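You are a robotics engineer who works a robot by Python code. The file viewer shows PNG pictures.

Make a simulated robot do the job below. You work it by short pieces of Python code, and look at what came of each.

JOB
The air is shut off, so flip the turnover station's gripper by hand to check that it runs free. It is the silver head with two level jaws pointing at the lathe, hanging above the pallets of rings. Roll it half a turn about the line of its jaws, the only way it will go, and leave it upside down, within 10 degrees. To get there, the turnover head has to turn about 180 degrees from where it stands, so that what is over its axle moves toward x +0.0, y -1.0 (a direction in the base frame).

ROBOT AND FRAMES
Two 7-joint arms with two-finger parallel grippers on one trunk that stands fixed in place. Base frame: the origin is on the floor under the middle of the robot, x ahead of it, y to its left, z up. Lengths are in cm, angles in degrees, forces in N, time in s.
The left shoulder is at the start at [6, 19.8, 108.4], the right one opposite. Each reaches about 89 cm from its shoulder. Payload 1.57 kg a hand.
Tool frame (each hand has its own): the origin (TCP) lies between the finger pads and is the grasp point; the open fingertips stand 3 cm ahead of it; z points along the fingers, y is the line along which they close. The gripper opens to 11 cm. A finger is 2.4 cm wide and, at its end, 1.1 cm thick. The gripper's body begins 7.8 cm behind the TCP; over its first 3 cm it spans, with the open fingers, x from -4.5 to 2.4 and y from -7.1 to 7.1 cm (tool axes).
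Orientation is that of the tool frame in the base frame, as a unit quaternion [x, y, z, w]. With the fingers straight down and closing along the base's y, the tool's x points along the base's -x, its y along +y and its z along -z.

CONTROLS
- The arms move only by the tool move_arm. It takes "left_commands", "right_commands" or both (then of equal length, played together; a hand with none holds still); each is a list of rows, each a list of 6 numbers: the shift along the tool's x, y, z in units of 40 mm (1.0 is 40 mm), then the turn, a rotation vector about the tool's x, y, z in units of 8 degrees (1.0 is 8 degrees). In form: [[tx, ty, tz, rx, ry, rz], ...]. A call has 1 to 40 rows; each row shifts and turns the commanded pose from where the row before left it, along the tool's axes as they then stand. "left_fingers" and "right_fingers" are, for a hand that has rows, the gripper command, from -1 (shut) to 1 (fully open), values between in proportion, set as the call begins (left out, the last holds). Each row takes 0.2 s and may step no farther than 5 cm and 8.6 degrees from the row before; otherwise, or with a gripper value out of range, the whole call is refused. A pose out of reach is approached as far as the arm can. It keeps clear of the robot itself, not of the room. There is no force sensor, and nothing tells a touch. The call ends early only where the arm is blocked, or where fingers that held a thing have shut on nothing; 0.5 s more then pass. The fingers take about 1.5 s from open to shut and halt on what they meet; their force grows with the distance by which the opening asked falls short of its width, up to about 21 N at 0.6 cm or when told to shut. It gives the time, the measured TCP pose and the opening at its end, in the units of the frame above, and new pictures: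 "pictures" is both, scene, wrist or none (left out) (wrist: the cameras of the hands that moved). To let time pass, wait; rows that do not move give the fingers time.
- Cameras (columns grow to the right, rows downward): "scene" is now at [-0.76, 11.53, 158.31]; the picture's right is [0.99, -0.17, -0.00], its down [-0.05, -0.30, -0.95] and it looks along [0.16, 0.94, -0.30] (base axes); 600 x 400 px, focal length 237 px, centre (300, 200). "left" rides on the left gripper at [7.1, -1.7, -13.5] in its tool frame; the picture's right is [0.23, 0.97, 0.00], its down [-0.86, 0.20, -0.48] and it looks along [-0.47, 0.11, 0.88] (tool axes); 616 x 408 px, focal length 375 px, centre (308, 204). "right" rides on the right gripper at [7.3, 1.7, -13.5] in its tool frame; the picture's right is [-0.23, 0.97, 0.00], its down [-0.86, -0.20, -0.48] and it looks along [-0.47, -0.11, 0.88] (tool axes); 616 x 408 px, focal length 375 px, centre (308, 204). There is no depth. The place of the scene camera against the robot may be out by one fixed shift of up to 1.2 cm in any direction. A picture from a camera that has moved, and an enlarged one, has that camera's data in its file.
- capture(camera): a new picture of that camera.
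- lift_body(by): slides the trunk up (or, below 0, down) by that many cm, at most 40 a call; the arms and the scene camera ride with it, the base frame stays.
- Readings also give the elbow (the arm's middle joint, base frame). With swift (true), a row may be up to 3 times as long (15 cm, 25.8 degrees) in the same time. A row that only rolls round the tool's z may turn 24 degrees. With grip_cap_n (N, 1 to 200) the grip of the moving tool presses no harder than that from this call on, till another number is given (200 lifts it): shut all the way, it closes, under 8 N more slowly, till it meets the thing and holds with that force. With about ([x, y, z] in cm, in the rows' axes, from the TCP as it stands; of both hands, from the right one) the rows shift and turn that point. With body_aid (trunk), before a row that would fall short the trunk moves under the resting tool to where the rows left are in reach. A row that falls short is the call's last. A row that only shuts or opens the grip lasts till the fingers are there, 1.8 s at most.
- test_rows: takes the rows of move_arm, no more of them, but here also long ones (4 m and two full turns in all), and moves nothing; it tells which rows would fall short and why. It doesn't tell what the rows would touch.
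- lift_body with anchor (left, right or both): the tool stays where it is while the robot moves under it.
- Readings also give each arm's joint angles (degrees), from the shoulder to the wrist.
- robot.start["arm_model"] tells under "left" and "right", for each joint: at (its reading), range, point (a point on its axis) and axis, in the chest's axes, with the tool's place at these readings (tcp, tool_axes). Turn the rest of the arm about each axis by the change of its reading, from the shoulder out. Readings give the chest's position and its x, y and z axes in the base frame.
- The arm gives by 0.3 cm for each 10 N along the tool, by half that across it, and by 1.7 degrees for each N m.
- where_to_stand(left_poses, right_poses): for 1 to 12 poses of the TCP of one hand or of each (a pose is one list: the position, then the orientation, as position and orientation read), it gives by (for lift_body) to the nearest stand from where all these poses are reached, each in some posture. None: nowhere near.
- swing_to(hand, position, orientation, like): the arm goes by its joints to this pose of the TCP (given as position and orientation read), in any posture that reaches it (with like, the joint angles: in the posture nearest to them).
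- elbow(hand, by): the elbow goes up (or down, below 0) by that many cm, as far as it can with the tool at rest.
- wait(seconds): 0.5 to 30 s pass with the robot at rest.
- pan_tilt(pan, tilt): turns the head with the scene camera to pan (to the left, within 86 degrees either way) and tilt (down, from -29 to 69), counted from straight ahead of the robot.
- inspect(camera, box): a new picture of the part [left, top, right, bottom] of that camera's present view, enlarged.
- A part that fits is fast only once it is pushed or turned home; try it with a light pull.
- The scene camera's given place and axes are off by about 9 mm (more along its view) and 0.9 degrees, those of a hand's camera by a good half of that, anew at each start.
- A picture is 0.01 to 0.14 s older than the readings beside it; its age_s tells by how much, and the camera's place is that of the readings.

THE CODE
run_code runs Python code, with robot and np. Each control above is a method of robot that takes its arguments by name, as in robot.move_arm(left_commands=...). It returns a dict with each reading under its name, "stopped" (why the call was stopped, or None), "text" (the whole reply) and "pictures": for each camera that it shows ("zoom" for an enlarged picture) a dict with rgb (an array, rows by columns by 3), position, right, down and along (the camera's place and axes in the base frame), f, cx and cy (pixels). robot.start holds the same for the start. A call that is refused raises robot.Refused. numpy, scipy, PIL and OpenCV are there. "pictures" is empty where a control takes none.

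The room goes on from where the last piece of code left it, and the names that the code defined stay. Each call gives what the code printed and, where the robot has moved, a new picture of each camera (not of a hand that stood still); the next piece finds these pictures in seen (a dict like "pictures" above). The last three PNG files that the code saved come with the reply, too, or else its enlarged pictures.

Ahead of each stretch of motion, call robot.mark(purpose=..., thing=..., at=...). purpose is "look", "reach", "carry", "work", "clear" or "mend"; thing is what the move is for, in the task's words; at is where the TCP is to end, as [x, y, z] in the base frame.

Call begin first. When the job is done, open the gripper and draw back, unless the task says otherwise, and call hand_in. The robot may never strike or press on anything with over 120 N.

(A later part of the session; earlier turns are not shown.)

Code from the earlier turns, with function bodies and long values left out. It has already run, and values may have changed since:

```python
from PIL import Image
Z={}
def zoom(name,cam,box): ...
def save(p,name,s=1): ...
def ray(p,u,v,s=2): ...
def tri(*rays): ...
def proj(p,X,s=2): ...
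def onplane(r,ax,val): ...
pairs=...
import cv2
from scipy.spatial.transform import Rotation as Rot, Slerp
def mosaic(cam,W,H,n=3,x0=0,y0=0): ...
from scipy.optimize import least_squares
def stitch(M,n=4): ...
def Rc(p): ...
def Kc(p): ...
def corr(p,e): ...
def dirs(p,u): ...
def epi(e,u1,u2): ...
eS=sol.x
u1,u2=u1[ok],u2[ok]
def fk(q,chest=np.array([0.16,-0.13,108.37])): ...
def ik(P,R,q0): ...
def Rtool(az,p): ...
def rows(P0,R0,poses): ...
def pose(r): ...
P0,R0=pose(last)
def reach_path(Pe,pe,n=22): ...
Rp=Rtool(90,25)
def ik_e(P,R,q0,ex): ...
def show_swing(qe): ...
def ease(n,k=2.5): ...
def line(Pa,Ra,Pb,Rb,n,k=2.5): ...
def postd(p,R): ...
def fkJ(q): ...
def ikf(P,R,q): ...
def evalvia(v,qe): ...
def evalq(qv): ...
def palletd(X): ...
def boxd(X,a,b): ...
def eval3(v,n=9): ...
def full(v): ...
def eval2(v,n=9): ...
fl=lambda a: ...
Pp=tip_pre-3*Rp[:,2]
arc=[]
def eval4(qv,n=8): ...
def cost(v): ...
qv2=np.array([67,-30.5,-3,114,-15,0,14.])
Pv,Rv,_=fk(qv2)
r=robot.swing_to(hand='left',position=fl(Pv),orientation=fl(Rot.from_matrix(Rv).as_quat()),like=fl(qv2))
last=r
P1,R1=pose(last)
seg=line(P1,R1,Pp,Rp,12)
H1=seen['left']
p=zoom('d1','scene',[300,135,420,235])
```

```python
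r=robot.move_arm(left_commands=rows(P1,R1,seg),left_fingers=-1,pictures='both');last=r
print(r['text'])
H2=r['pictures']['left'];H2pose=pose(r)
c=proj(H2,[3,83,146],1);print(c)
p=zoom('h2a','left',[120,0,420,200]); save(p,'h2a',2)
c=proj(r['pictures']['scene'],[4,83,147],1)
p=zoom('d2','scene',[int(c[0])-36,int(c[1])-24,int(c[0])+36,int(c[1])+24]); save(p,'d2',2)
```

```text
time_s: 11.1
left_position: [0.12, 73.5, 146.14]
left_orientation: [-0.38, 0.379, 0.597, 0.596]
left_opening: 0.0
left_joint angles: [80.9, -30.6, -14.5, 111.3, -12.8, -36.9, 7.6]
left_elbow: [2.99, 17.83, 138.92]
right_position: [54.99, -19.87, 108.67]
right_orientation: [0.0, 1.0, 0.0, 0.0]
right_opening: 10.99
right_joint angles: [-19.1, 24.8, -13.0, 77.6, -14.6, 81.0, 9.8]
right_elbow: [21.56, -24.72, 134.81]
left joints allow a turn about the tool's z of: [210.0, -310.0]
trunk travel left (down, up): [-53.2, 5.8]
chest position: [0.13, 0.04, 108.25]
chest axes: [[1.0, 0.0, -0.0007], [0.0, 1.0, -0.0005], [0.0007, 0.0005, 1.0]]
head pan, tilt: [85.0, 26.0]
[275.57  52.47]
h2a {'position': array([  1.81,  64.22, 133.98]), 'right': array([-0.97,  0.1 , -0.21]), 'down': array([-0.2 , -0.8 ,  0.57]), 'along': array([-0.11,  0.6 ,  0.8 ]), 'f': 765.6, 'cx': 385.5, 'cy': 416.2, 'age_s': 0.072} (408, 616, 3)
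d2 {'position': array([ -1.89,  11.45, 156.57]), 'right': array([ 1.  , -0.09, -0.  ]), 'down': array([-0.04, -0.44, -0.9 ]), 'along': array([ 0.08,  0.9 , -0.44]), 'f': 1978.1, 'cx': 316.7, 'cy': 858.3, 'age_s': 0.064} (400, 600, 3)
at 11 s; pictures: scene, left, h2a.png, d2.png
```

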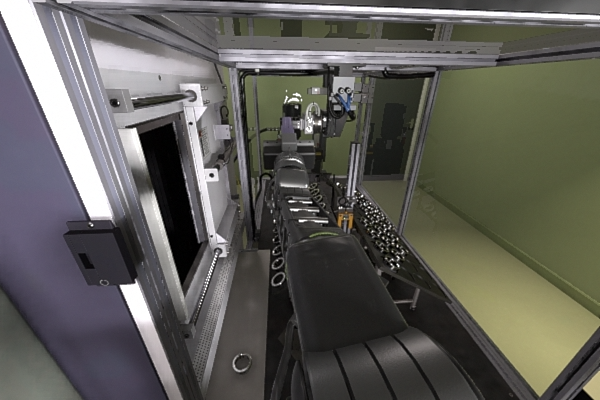

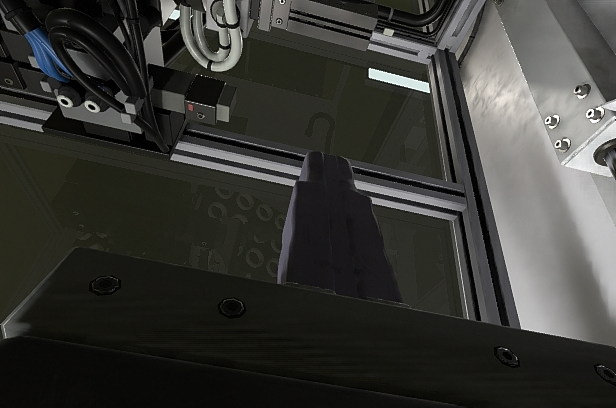

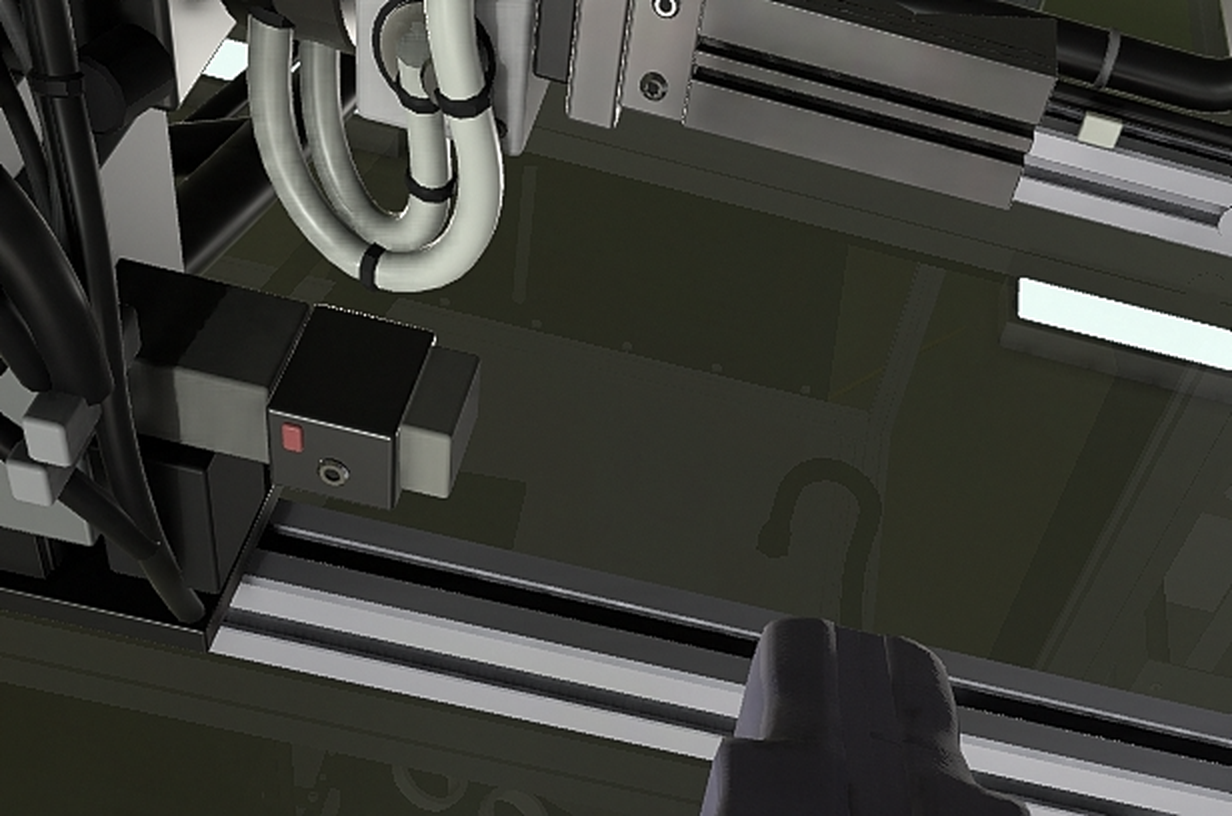

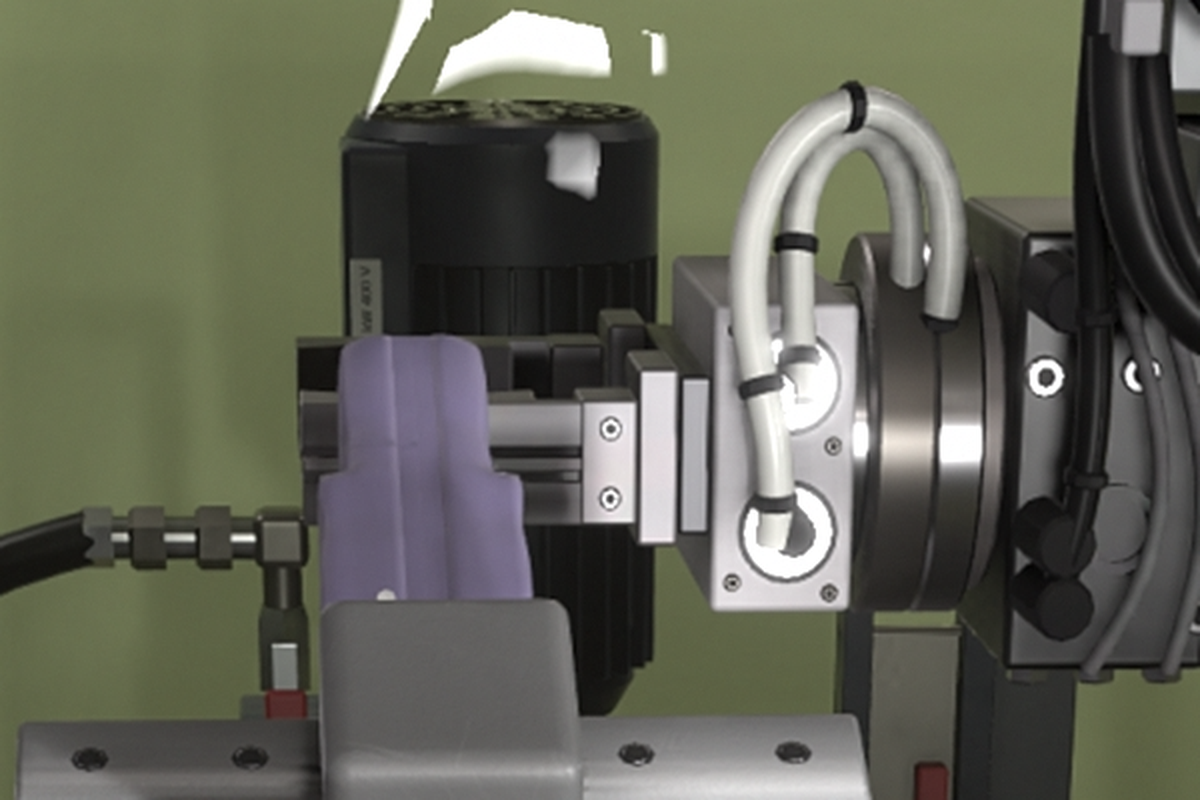

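```python
obs={k:[(a_,u,v),(b_,uu,vv)] for k,(a_,u,v,b_,uu,vv) in pairs.items() if k not in('ring','fork2')}
obs['jaw screw up']+=[('c0',490,437),('d2',611,428),('h2a',654,87)]
obs['jaw screw lo']+=[('c0',490,513),('d2',610,498),('h2a',665,6)]
obs['valve L']+=[('h2a',333,473)]
obs['plate']+=[('h2a',208,653)]
obs['tie top']+=[('h2a',372,266)]
obs['post top']=[('a2',590,69),('b2',385,74),('d1',537,67),('h1a',655,682)]
obs['post top2']=[('a2',631,66),('b2',450,63),('d1',602,66),('h1a',383,553)]
obs['tip top']=[('a0',118,431),('c0',154,411),('d2',300,405),('h2a',1010,209)]
obs['tip bot']=[('a0',123,566),('c0',160,542),('d2',306,524),('h2a',1055,78)]
Z['H2']=H2
obs['port1']+=[('H2',2*92,2*106)];obs['port2']+=[('H2',2*66,2*101)]
P2,R2=H2pose
known=[('l1',510,168,P0,R0,(1.2,1,3)),('l1',362,497,P0,R0,(-1.2,1,3)),('l0',727,222,P0,R0,(1.2,-1,3)),('h2a',859,630,P2,R2,(1.2,0,3)),('d2',413,336,P2,R2,(-1.2,0,3))]
names=list(obs);X0=np.array([tri(*[ray(Z[a],u,v) for a,u,v in obs[k]])[0] for k in names])
def cam(n,x): return corr(Z[n],x[6:12] if n[0] in 'hHl' else x[:6])
def resid(x):
    C={n:cam(n,x) for n in Z};out=[]
    for k,X in zip(names,x[13:].reshape(-1,3)):
        for n,u,v in obs[k]: out+=list((proj(C[n],X)-[u,v])/2/C[n]['f']/(0.002 if n[0] in 'hH' else 0.0005))
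    for n,u,v,P,R,t in known:
        t=np.array(t,float);t[1]*=x[12];out+=list((proj(C[n],P+R@t)-[u,v])/2/C[n]['f']/(0.003 if n[0] in 'hl' else 0.0015))
    return np.r_[out,epi(x[:6],u1,u2)/0.06,x[:6]/0.55,x[6:12]/0.35,(x[12]-5.6)/0.1]
s=least_squares(resid,np.r_[eS,np.zeros(6),5.6,X0.ravel()],loss='soft_l1');x=s.x;eS,eH=x[:6],x[6:12]
sd=np.sqrt(np.diag(np.linalg.inv(s.jac.T@s.jac)))
print(eS,eH,x[12],np.abs(s.fun).max());PT=dict(zip(names,x[13:].reshape(-1,3)))
for k,d in zip(names,sd[13:].reshape(-1,3)): print(k,PT[k],d)
a0=cam('a0',x);h=cam('h2a',x);c0=cam('c0',x);zt=PT['tip top'][2];zb=PT['tip bot'][2]
for n,u,v in [('near inner tip',118,414),('V',250,421),('far inner tip',117,348),('far outer tip',119,342),('far outer root',368,337)]: print(n,onplane(ray(a0,u,v),2,zt))
print('hand: inner tip',onplane(ray(h,1057,20),2,zb),'V',onplane(ray(h,915,15),2,zb))
```

```text
[ 0.03 -0.08 -0.61  0.21  0.15  0.77] [ 0.14 -0.14 -0.18 -0.71 -0.18 -0.11] 5.646778956188299 2.436877641404314
jaw screw up [  4.09  85.97 145.76] [0.06 0.16 0.09]
jaw screw lo [  4.09  85.92 144.56] [0.06 0.16 0.09]
body ll [  6.4   86.46 142.97] [0.06 0.49 0.12]
body lr [  8.22  86.38 142.79] [0.07 0.49 0.13]
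body mr [  8.23  86.6  145.35] [0.07 0.49 0.12]
act screw [ 12.12  86.72 146.54] [0.08 0.49 0.11]
tie top [  8.58  87.52 151.05] [0.06 0.17 0.1 ]
valve L [  8.94  86.03 154.68] [0.06 0.17 0.1 ]
port1 [ 16.22  84.32 154.47] [0.06 0.17 0.1 ]
port2 [ 18.08  84.34 154.57] [0.06 0.17 0.1 ]
sol1 [ 23.38  86.12 155.71] [0.13 0.48 0.1 ]
plate [ 12.1   86.7  161.52] [0.06 0.2  0.11]
post top [ 22.01  88.77 138.75] [0.08 0.28 0.08]
fork screw [ 19.61  86.37 113.01] [0.13 0.58 0.33]
post top2 [ 24.83  88.8  138.78] [0.09 0.29 0.08]
tip top [ -1.44  85.94 146.19] [0.07 0.15 0.09]
tip bot [ -1.41  85.89 144.12] [0.07 0.16 0.09]
near inner tip [ -1.42  87.59 146.19]
V [  0.61  86.66 146.19]
far inner tip [ -1.48  94.83 146.19]
far outer tip [ -1.45  95.55 146.19]
far outer root [  2.82  95.71 146.19]
hand: inner tip [ -1.46  87.62 144.12] V [  0.66  86.62 144.12]
at 11 s; pictures: none, as the robot has not moved
```

```python
def crop(p,box,name,s=6,g=0.5):
    a=p['rgb'][box[1]:box[3],box[0]:box[2]].astype(float)/255
    im=Image.fromarray((a**g*255).astype(np.uint8));im.resize((im.width*s,im.height*s),Image.BICUBIC).save(name+'.png')
crop(Z['a0'],(50,115,310,235),'cr1',6)
crop(Z['a0'],(350,100,490,335),'cr2',5)
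```

```text
at 11 s; pictures: cr1.png, cr2.png
```

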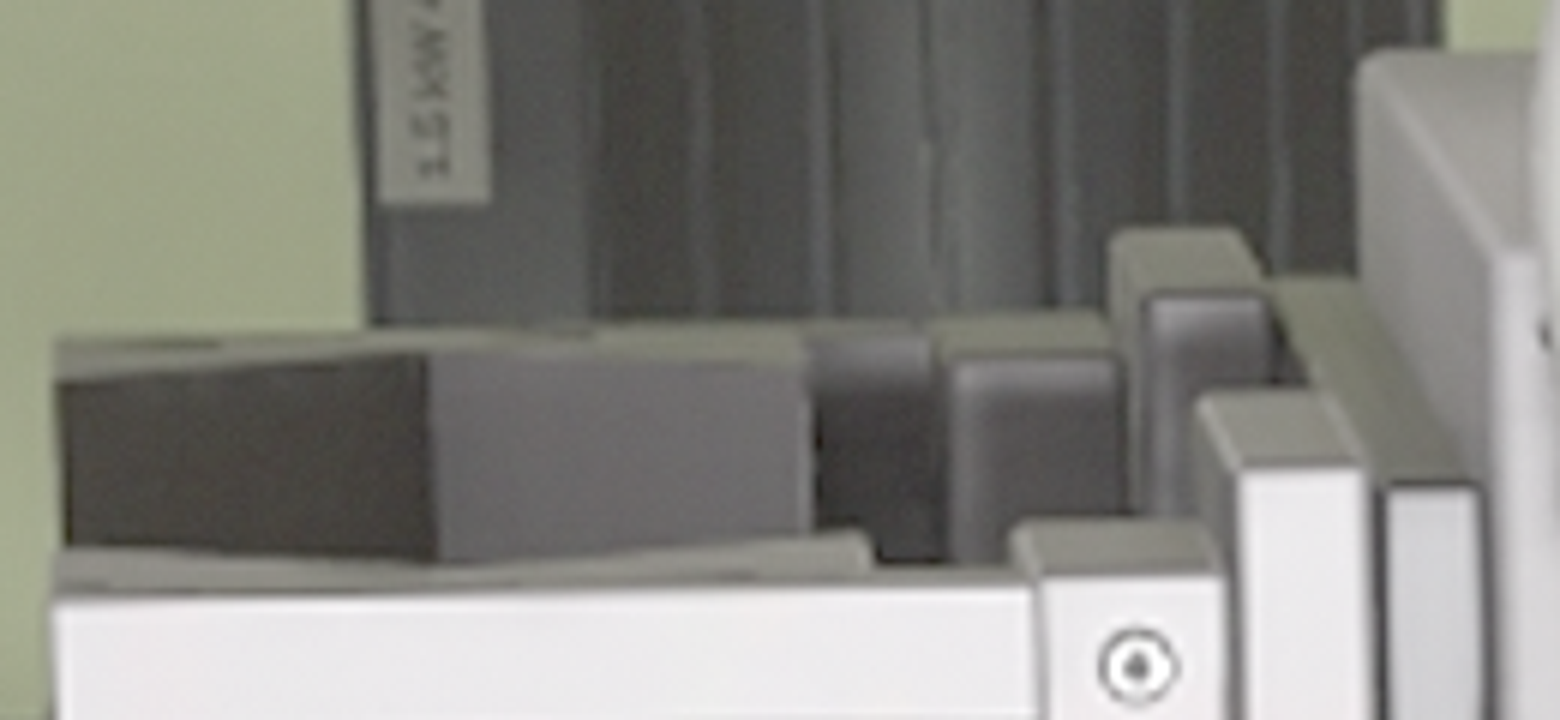

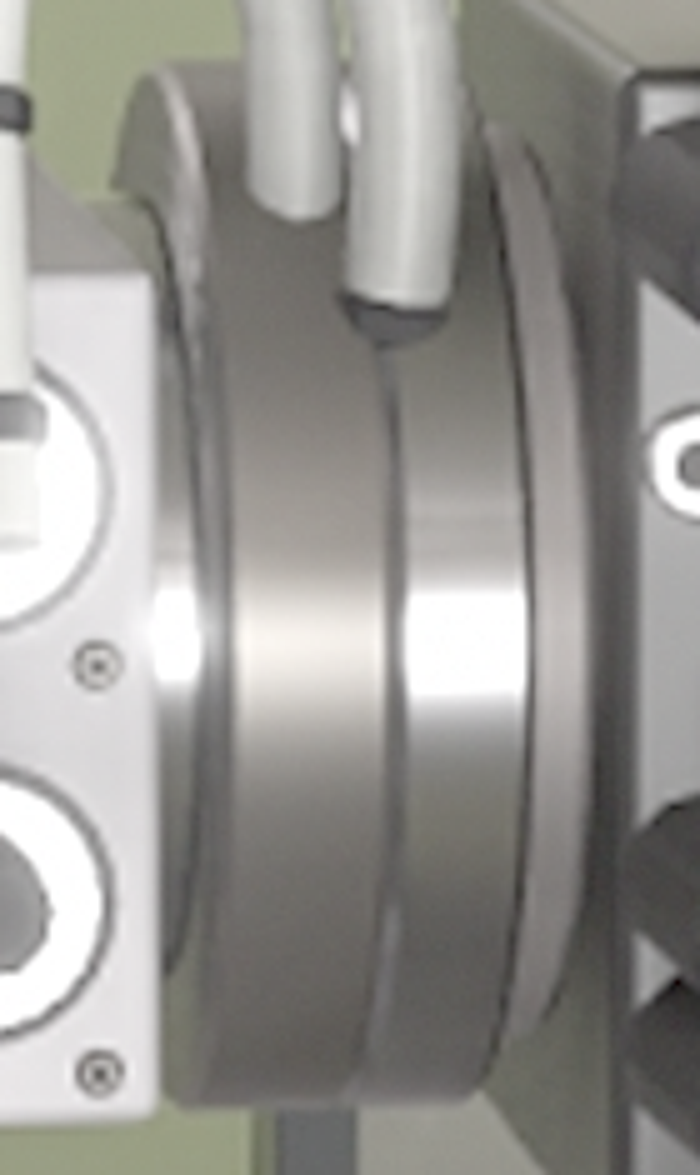

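```python
for n,u,v in [('far inner',119.3,357.7),('far outer',118.3,342.3),('near inner',120,412.3),('near outer',118,431)]: print(n,onplane(ray(a0,u,v),2,zt))
zc=(zt+zb)/2;print('hub centre',onplane(ray(a0,780,434),2,zc))
AX=np.array([0.2,90.7,zc]);RO,RI,HH=4.78,3.3,1.035
from scipy.interpolate import PchipInterpolator
ac=PchipInterpolator([-25,0,45,90,128,150],[-4.1,-3.65,-3.25,-3.9,-4.9,-4.9])
def pitch(th): return 25+27*th/180
def tip_rel(th):
    ph=np.radians(th-pitch(th));d=np.array([np.cos(ph),-np.sin(ph)]);e=np.array([-np.sin(ph),-np.cos(ph)])
    a=float(ac(np.degrees(ph)));t=np.linspace(0,1,400)[:,None]
    B=np.vstack([1.2*e-4*d*t,-1.2*e-4*d*t,1.2*e*(2*t-1)])+[a,0]
    m=(B[:,0]>=-RO)&(B[:,0]<=-RI)
    return np.array([0,a,HH-B[m,1].min()])
ths=np.arange(0,191,1.);TR=np.array([tip_rel(t) for t in ths])
from scipy.ndimage import gaussian_filter1d
TRs=gaussian_filter1d(TR,4,axis=0,mode='nearest')
def push_pose(th):
    R=Rtool(90,pitch(th));rel=np.array([np.interp(th,ths,TRs[:,i]) for i in range(3)])
    return AX+Rot.from_euler('x',th,degrees=True).apply(rel)-3*R[:,2],R
im=np.full((800,1400,3),255,np.uint8)
for i,th in enumerate((0,25,50,75,100,125,150,180)):
    o=np.array([230+350*(i%4),130+400*(i//4)]);px=lambda X:(o+(np.array(X)[:,1:]-AX[1:])*[13,-13]).astype(np.int32)
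    Rx=Rot.from_euler('x',th,degrees=True);P,R=push_pose(th)
    for sg in(1,-1): cv2.fillPoly(im,[px(AX+Rx.apply([(0,sg*RO,HH),(0,sg*RI,HH),(0,sg*RI,-HH),(0,sg*RO,-HH)]))],(90,90,90))
    cv2.polylines(im,[px(AX+Rx.apply([(0,4.2,2.7),(0,-4.2,2.7),(0,-4.2,-2.7),(0,4.2,-2.7)]))],True,(170,170,170))
    cv2.polylines(im,[px(AX+Rx.apply([(0,-5.5,-1.5),(0,-6,2),(0,-3.2,6.3),(0,-1,3)]))],False,(0,170,0))
    cv2.polylines(im,[px(P+np.array([(1.2,0,3),(-1.2,0,3),(-1.2,0,-7.8),(-4.5,0,-7.8),(-4.5,0,-11),(2.4,0,-11),(2.4,0,-7.8),(1.2,0,-7.8)])@R.T)],True,(120,0,200))
    print(th,P,P+3*R[:,2])
Image.fromarray(im).save('plan.png')
print(robot.test_rows(left_commands=rows(P2,R2,[push_pose(t) for t in range(0,186,5)]))['text'])
```

```text
far inner [ -1.43  93.68 146.19]
far outer [ -1.46  95.51 146.19]
near inner [ -1.39  87.75 146.19]
near outer [ -1.41  85.91 146.19]
hub centre [  9.43  90.85 145.15]
0 [  0.2   83.91 146.54] [  0.2   86.63 147.81]
25 [  0.2   83.74 144.24] [  0.2   86.37 145.68]
50 [  0.2   84.29 142.31] [  0.2   86.82 143.92]
75 [  0.2   85.53 140.74] [  0.2   87.95 142.51]
100 [  0.2   87.38 139.63] [  0.2   89.67 141.56]
125 [  0.2   89.69 139.34] [  0.2   91.86 141.41]
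150 [  0.2   91.74 139.72] [  0.2   93.76 141.94]
180 [  0.2   93.74 141.02] [  0.2   95.59 143.38]
every row is in reach
at 11 s; pictures: scene, plan.png
```

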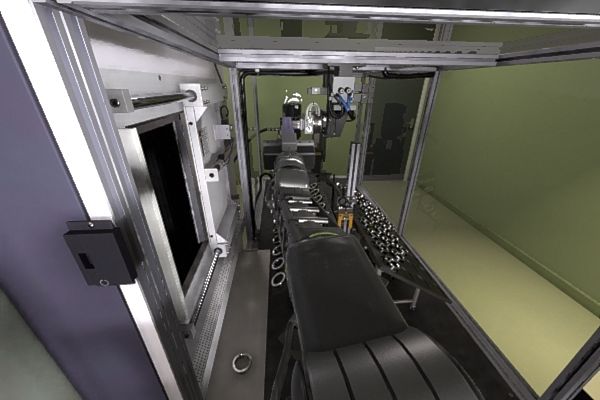

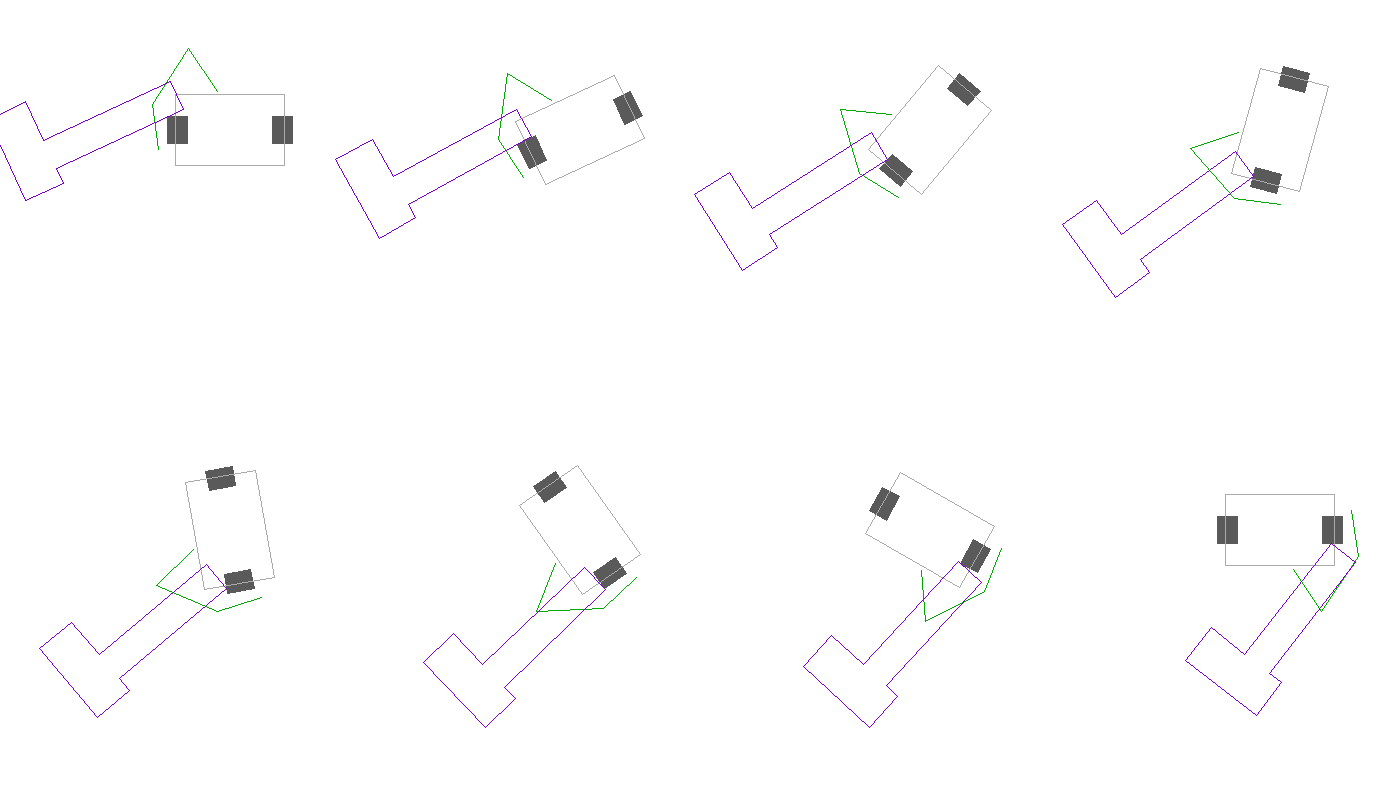

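```python
Pc,Rc0=push_pose(0)
ctrl=np.array([P2,P2+[0,5,2.2],Pc+[0,0,2.6],Pc+[0,0,0.3]])
bez=lambda t:(1-t)**3*ctrl[0]+3*t*(1-t)**2*ctrl[1]+3*t*t*(1-t)*ctrl[2]+t**3*ctrl[3]
seg=[(bez(t),Rc0) for t in (0.07,0.2,0.36,0.52,0.66,0.78,0.87,0.94,1)]+[push_pose(t) for t in (0,4,8,12,16,20)]
robot.mark(purpose='work',thing="turnover station's gripper: roll it by its near jaw",at=fl(seg[-1][0]))
r=robot.move_arm(left_commands=rows(P2,R2,seg),pictures='both');last=r
print(r['text'],seg[-1][0])
from PIL import ImageDraw
def overlay(n,th,g=0.7):
    p=cam(n,x);a=((Z[n]['rgb']/255.)**g*255).astype(np.uint8);im=Image.fromarray(a);im=im.resize((im.width*2,im.height*2),Image.LANCZOS);d=ImageDraw.Draw(im)
    Rx=Rot.from_euler('x',th,degrees=True)
    for sg in(1,-1):
        for xx,rr,hh in [(-1.43,4.78,1),(-1.43,4.78,-1),(-1.43,3.03,1),(-1.43,3.03,-1),(4.09,4.76,.58),(4.09,4.76,-.58)]:
            u=proj(p,AX*[0,1,1]+Rx.apply([xx,sg*rr,hh*HH]));d.ellipse([u[0]-3,u[1]-3,u[0]+3,u[1]+3],fill='red' if sg<0 else 'cyan')
    im.save(n+'.png')
zoom('d3','scene',[262,92,352,152]);overlay('d3',20)
zoom('h3','left',[130,0,490,240]);overlay('h3',20)
```

```text
time_s: 14.5
left_position: [0.31, 83.41, 144.79]
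left_orientation: [-0.363, 0.363, 0.607, 0.607]
left_opening: 0.0
left_joint angles: [77.4, -10.1, -19.5, 93.5, -10.4, -42.7, 10.4]
left_elbow: [4.28, 28.62, 138.19]
right_position: [55.0, -19.89, 108.66]
right_orientation: [0.0, 1.0, 0.0, -0.001]
right_opening: 10.99
right_joint angles: [-19.1, 24.8, -13.0, 77.6, -14.6, 81.0, 9.8]
right_elbow: [21.56, -24.72, 134.81]
left joints allow a turn about the tool's z of: [190.0, -310.0]
trunk travel left (down, up): [-53.2, 5.8]
chest position: [0.15, 0.03, 108.25]
chest axes: [[1.0, -0.0001, -0.0009], [0.0001, 1.0, -0.0004], [0.0009, 0.0004, 1.0]]
head pan, tilt: [85.0, 26.0] [  0.2   83.69 144.7 ]
d3 {'position': array([ -1.86,  11.44, 156.57]), 'right': array([ 1.  , -0.09, -0.  ]), 'down': array([-0.04, -0.44, -0.9 ]), 'along': array([ 0.08,  0.9 , -0.44]), 'f': 1582.5, 'cx': 253.3, 'cy': 720.0, 'age_s': 0.073} (400, 600, 3)
h3 {'position': array([  1.93,  74.79, 132.11]), 'right': array([-0.97,  0.11, -0.2 ]), 'down': array([-0.2 , -0.83,  0.53]), 'along': array([-0.11,  0.55,  0.83]), 'f': 638.0, 'cx': 304.6, 'cy': 346.8, 'age_s': 0.081} (408, 616, 3)
at 14 s; pictures: scene, left, d3.png, h3.png
```

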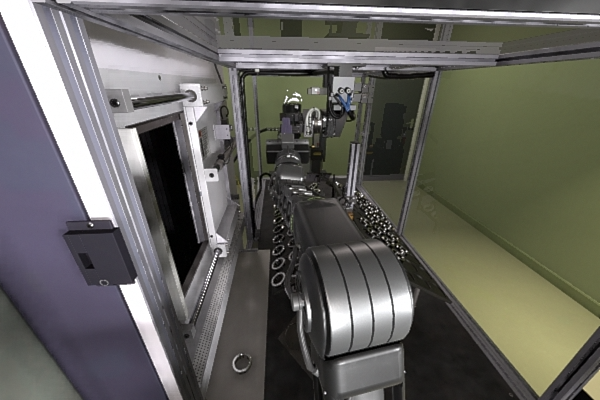

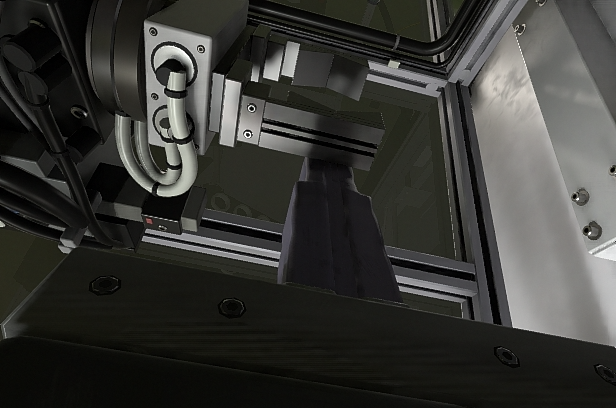

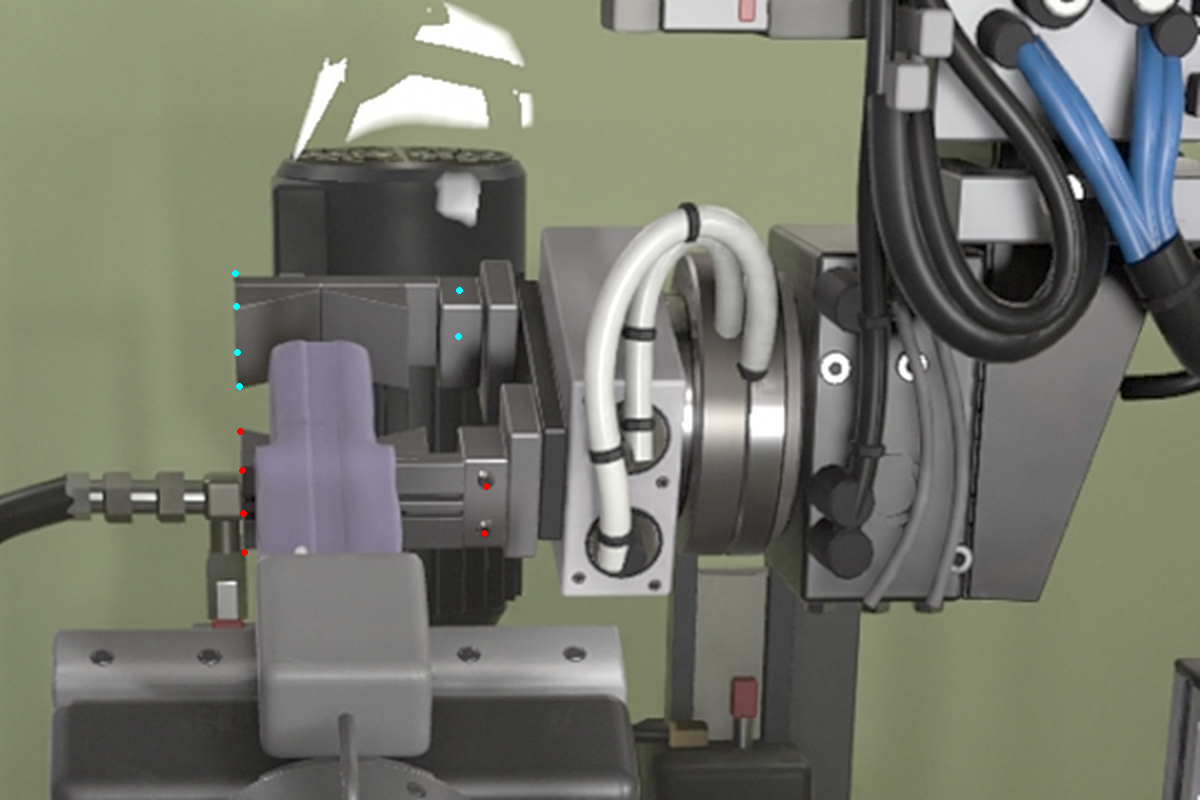

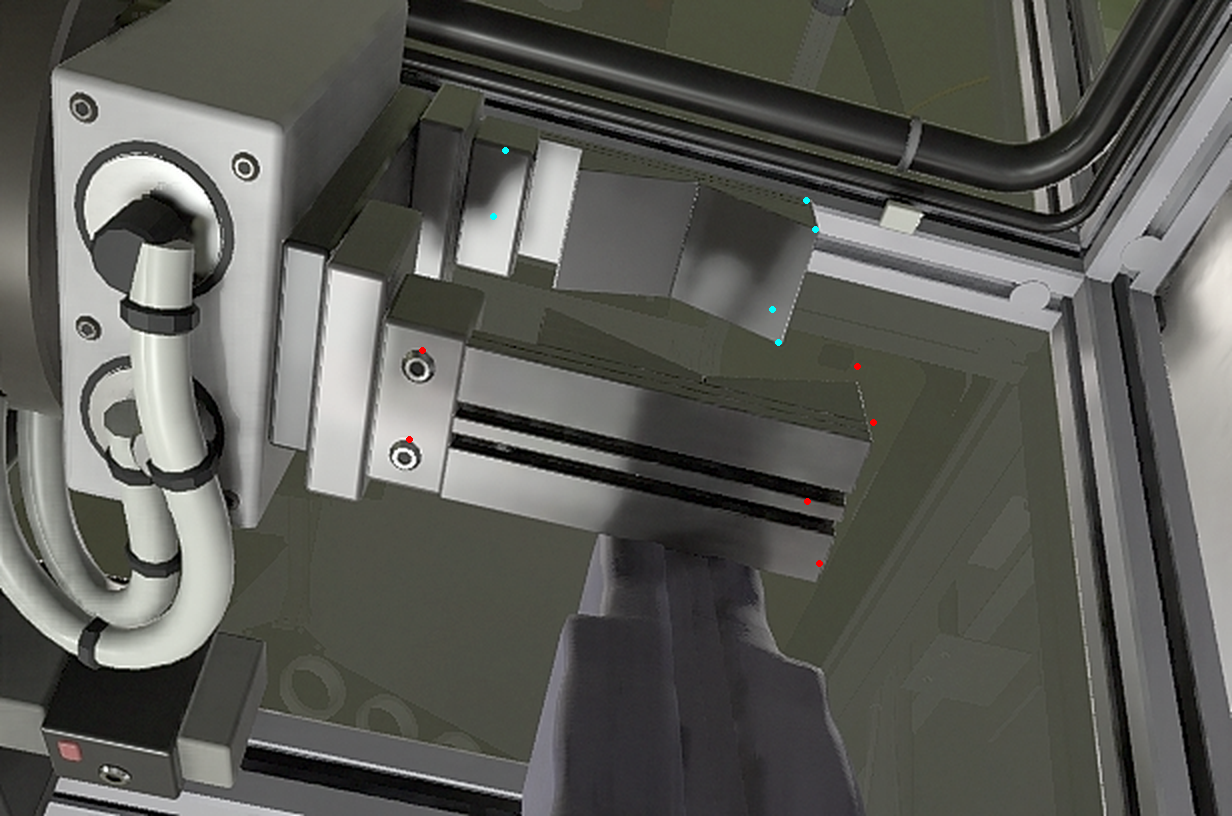

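```python
P3,R3=pose(last)
seg=[push_pose(t) for t in 20+142*ease(26,2.5)]
robot.mark(purpose='work',thing="turnover station's gripper: roll it by its near jaw",at=fl(seg[-1][0]))
r=robot.move_arm(left_commands=rows(P3,R3,seg),pictures='both');last=r
print(r['text'],seg[-1][0])
zoom('d4','scene',[262,97,352,157]);overlay('d4',162)
zoom('h4','left',[100,50,490,310]);overlay('h4',162)
```

```text
time_s: 20.0
left_position: [0.39, 92.79, 139.73]
left_orientation: [-0.247, 0.248, 0.662, 0.662]
left_opening: 0.0
left_joint angles: [84.7, 25.4, -19.1, 62.6, 3.5, -66.5, 12.7]
left_elbow: [6.3, 44.15, 127.67]
right_position: [54.92, -19.72, 108.67]
right_orientation: [0.0, 1.0, -0.001, -0.001]
right_opening: 10.99
right_joint angles: [-19.1, 24.8, -13.0, 77.8, -14.6, 80.8, 9.8]
right_elbow: [21.47, -24.88, 134.83]
left joints allow a turn about the tool's z of: [230.0, -170.0]
trunk travel left (down, up): [-53.2, 5.8]
chest position: [0.09, 0.14, 108.51]
chest axes: [[1.0, 0.0, -0.0009], [0.0, 1.0, -0.0015], [0.0009, 0.0015, 1.0]]
head pan, tilt: [85.0, 26.0] [  0.2   92.66 140.03]
d4 {'position': array([ -1.87,  11.61, 156.66]), 'right': array([ 1.  , -0.09, -0.  ]), 'down': array([-0.04, -0.44, -0.9 ]), 'along': array([ 0.08,  0.9 , -0.44]), 'f': 1582.5, 'cx': 253.3, 'cy': 686.7, 'age_s': 0.071} (400, 600, 3)
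h4 {'position': array([  1.85,  89.56, 124.78]), 'right': array([-0.97,  0.17, -0.15]), 'down': array([-0.2 , -0.96,  0.2 ]), 'along': array([-0.11,  0.22,  0.97]), 'f': 588.9, 'cx': 328.4, 'cy': 241.7, 'age_s': 0.078} (408, 616, 3)
at 20 s; pictures: scene, left, d4.png, h4.png
```

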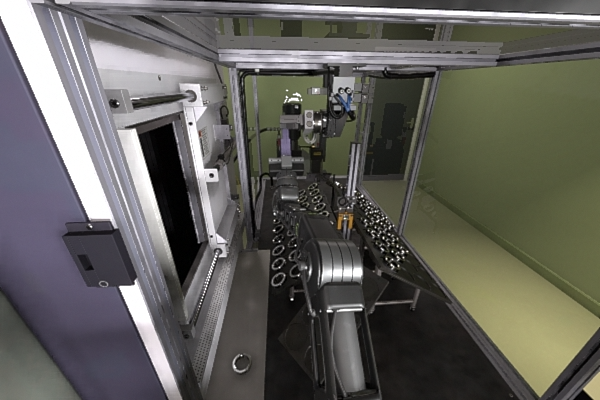

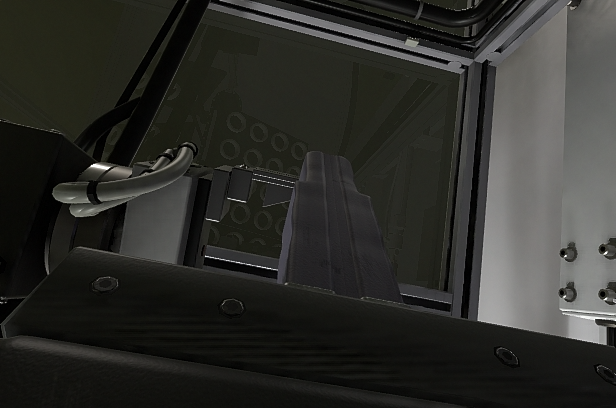

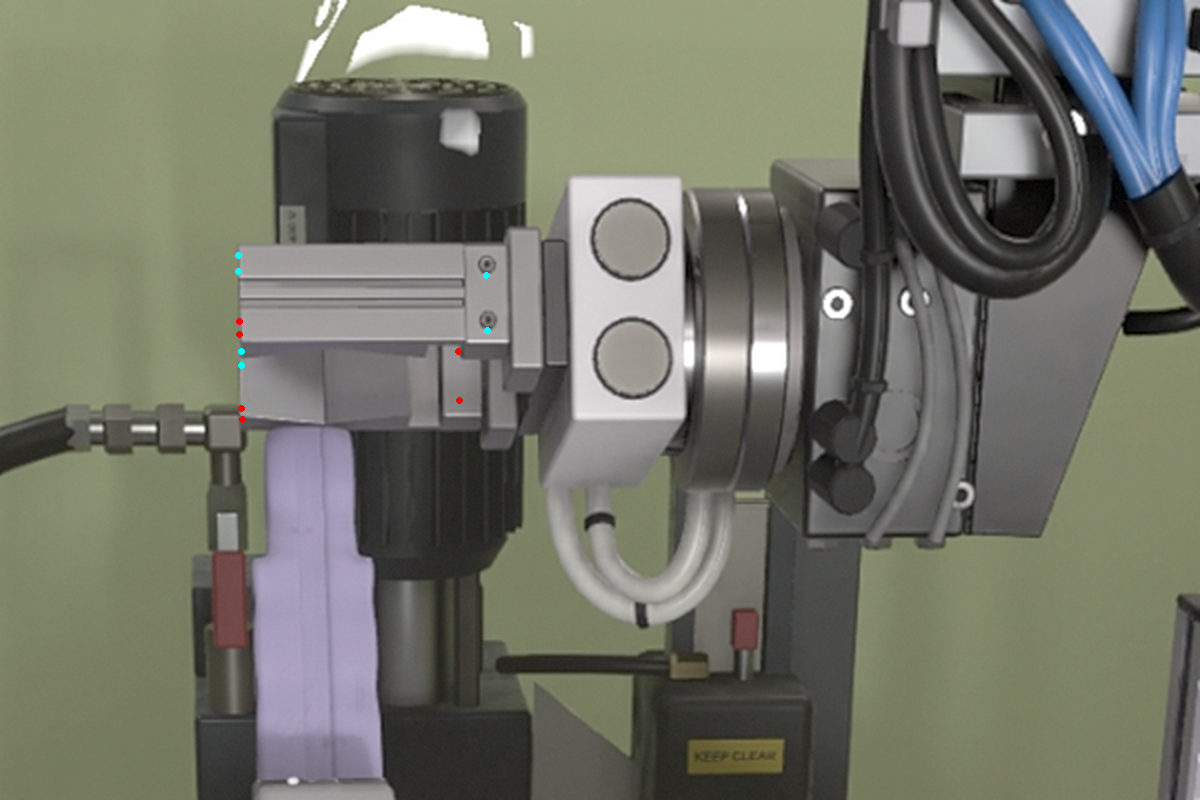

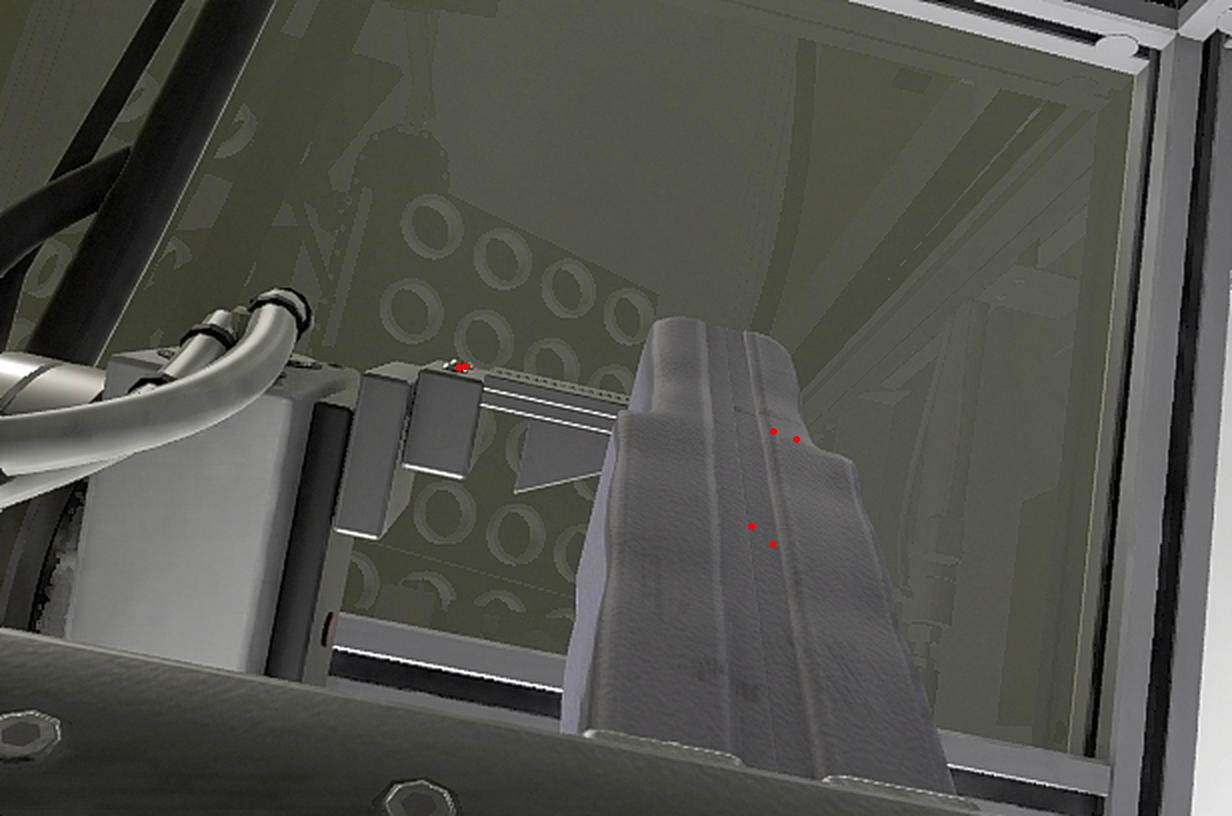

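```python
def angle(n,uvs,ref):
    p=cam(n,x);off=np.array(ref)-proj(p,PT['act screw'])
    f=lambda t:np.concatenate([proj(p,AX*[0,1,1]+Rot.from_euler('x',t[0],degrees=True).apply([4.09,4.76,hh]))+off-uv for hh,uv in zip((-.6,.6),uvs)])
    s=least_squares(f,[170.]);return s.x[0],s.fun
th,rs=angle('d4',[(486,264),(487,319)],(837,303));print(th,rs)
assert 155<th<163
P4,R4=pose(last);Pa,Ra=push_pose(th)
seg=[]
for t in th+(179.5-th)*ease(7,2):
    P,R=push_pose(t);seg.append((P4+P-Pa,R@Ra.T@R4))
robot.mark(purpose='work',thing="turnover station's gripper: finish the half turn",at=fl(seg[-1][0]))
r=robot.move_arm(left_commands=rows(P4,R4,seg),pictures='both');last=r
print(r['text'],seg[-1][0])
zoom('d5','scene',[262,97,352,157]);overlay('d5',180)
```

```text
158.90806125276472 [ 0.07 -0.01  0.26  0.  ]
time_s: 21.7
left_position: [0.24, 93.97, 140.89]
left_orientation: [-0.23, 0.232, 0.668, 0.669]
left_opening: 0.0
left_joint angles: [86.4, 30.6, -18.8, 52.7, 5.7, -64.6, 12.5]
left_elbow: [5.91, 45.91, 125.38]
right_position: [54.92, -19.74, 108.67]
right_orientation: [0.0, 1.0, -0.001, -0.001]
right_opening: 10.99
right_joint angles: [-19.1, 24.8, -13.1, 77.8, -14.6, 80.8, 9.8]
right_elbow: [21.47, -24.88, 134.83]
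left joints allow a turn about the tool's z of: [200.0, -170.0]
trunk travel left (down, up): [-53.2, 5.8]
chest position: [0.09, 0.13, 108.52]
chest axes: [[1.0, -0.0001, -0.0008], [0.0001, 1.0, -0.0015], [0.0008, 0.0015, 1.0]]
head pan, tilt: [85.0, 26.0] [  0.39  94.09 140.79]
d5 {'position': array([ -1.88,  11.61, 156.67]), 'right': array([ 1.  , -0.09, -0.  ]), 'down': array([-0.04, -0.44, -0.9 ]), 'along': array([ 0.08,  0.9 , -0.44]), 'f': 1582.5, 'cx': 253.3, 'cy': 686.7, 'age_s': 0.075} (400, 600, 3)
at 22 s; pictures: scene, left, d5.png
```

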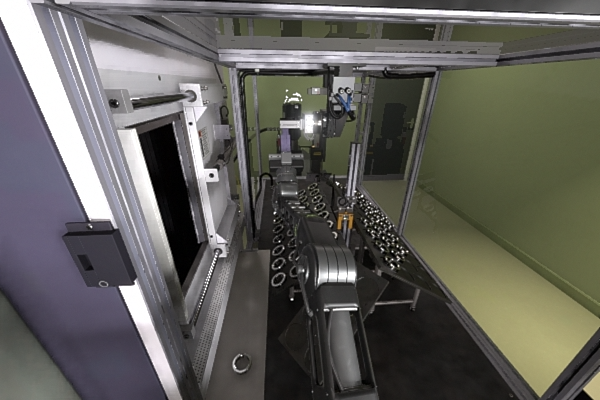

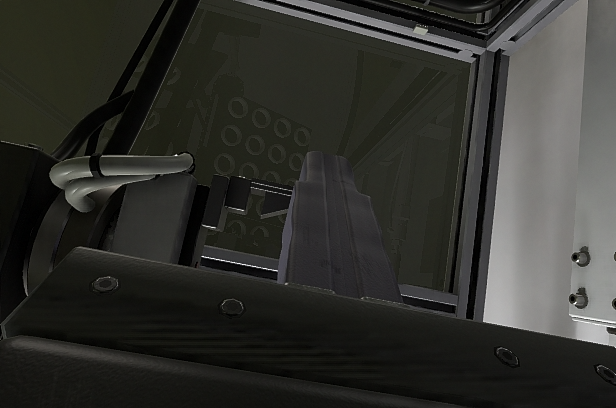

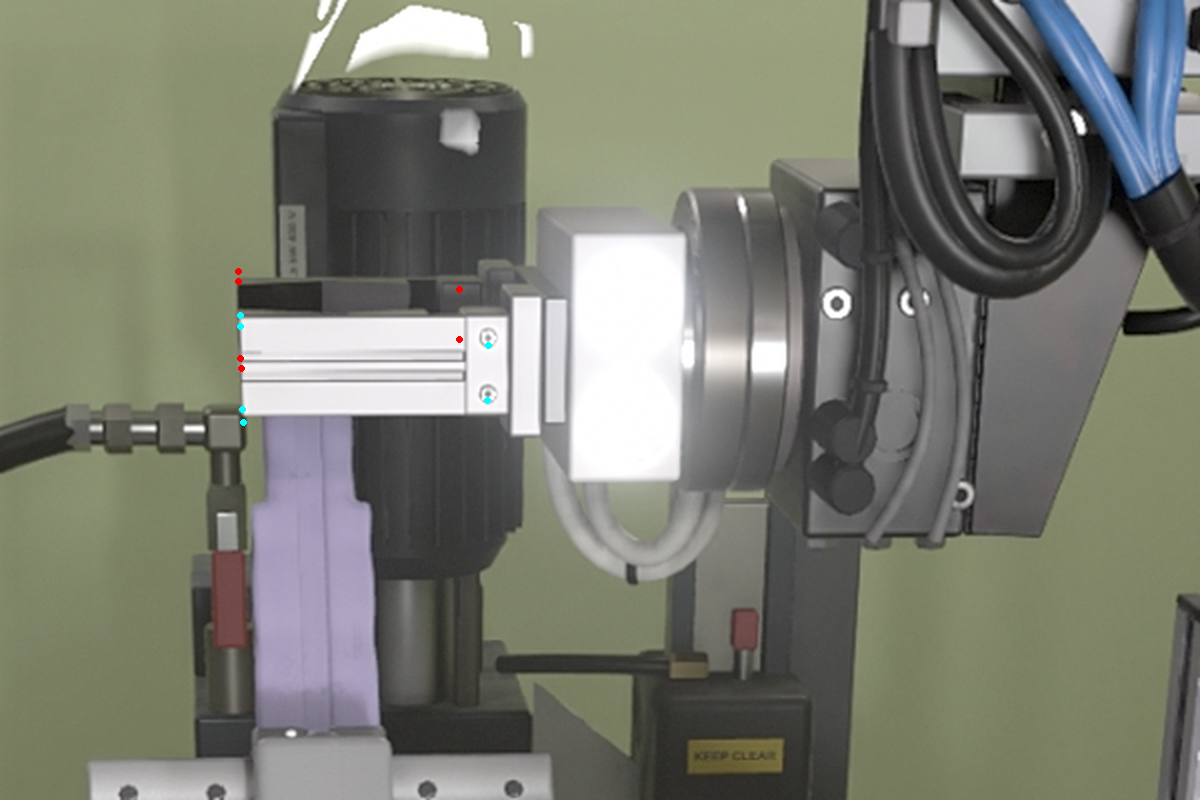

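```python
print(angle('d5',[(488,338),(487,394)],(837,303)))
P5,R5=pose(last);Pe=np.array([-1.5,76,135.]);Re=Rtool(90,28)
ctrl=np.array([P5,P5+[-1.2,-4,-4.5],[-1.5,84,135.3],Pe]);sl=Slerp([0,1],Rot.from_matrix([R5,Re]))
seg=[(bez(t),sl(min(t,1)).as_matrix()) for t in ease(9,1.8)]
rw=rows(P5,R5,seg);t=robot.test_rows(left_commands=rw)['text'];print(t)
assert t.startswith('every')
robot.mark(purpose='clear',thing="turnover station's gripper",at=fl(Pe))
r=robot.move_arm(left_commands=rw,left_fingers=1,pictures='both');last=r
print(r['text'])
zoom('d6','scene',[262,97,352,157]);overlay('d6',180)
```

```text
(np.float64(178.1803369526928), array([-0.53,  0.21,  0.3 , -0.21]))
every row is in reach
time_s: 23.8
left_position: [-1.36, 76.04, 135.05]
left_orientation: [-0.362, 0.361, 0.608, 0.608]
left_opening: 11.0
left_joint angles: [80.3, -16.9, -20.3, 119.6, -12.0, -62.7, 9.2]
left_elbow: [3.61, 25.26, 139.2]
right_position: [54.91, -19.8, 108.51]
right_orientation: [0.0, 1.0, 0.0, 0.0]
right_opening: 10.99
right_joint angles: [-19.1, 24.8, -13.0, 77.8, -14.7, 80.8, 9.9]
right_elbow: [21.47, -24.88, 134.83]
left joints allow a turn about the tool's z of: [190.0, -260.0]
trunk travel left (down, up): [-53.2, 5.8]
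chest position: [-0.04, -0.02, 108.45]
chest axes: [[1.0, 0.0, -0.0007], [0.0, 1.0, -0.0003], [0.0007, 0.0003, 1.0]]
head pan, tilt: [85.0, 26.0]
d6 {'position': array([ -1.9 ,  11.42, 156.68]), 'right': array([ 1.  , -0.09, -0.  ]), 'down': array([-0.04, -0.44, -0.9 ]), 'along': array([ 0.08,  0.9 , -0.44]), 'f': 1582.5, 'cx': 253.3, 'cy': 686.7, 'age_s': 0.081} (400, 600, 3)
at 24 s; pictures: scene, left, d6.png
```

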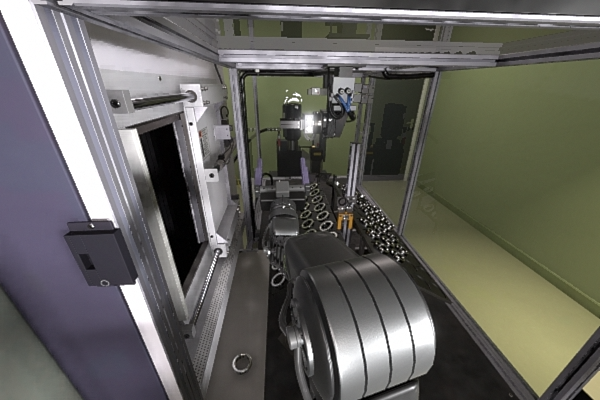

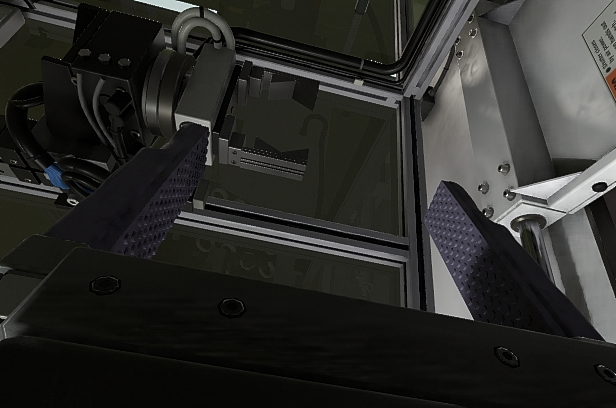

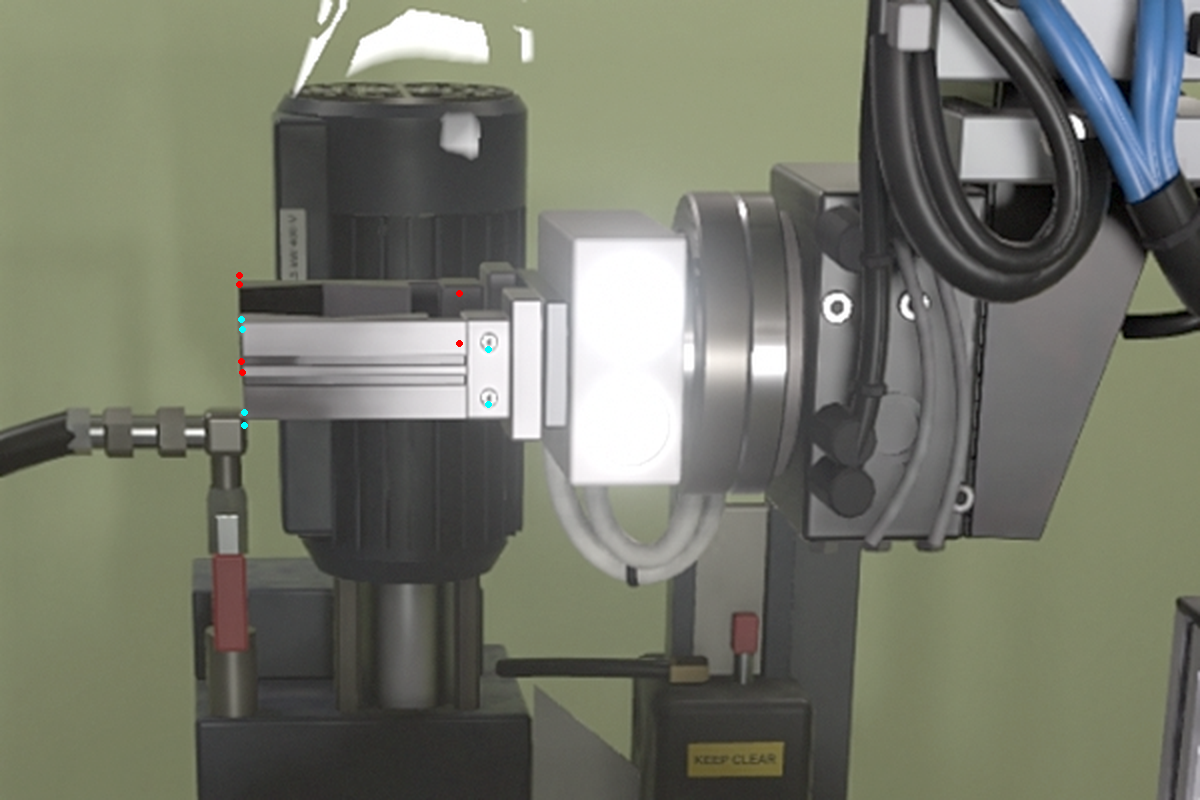

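```python
print(angle('d6',[(488,342),(488,398)],(837,307)))
p=zoom('e0','scene',[210,165,450,325]);save(p,'e0',2)
```

```text
(np.float64(178.23341844057472), array([ 0.46,  0.29,  0.27, -0.3 ]))
e0 {'position': array([ -1.9 ,  11.42, 156.68]), 'right': array([ 1.  , -0.09, -0.  ]), 'down': array([-0.04, -0.44, -0.9 ]), 'along': array([ 0.08,  0.9 , -0.44]), 'f': 593.4, 'cx': 225.0, 'cy': 87.5, 'age_s': 0.081} (400, 600, 3)
at 24 s; pictures: e0.png
```

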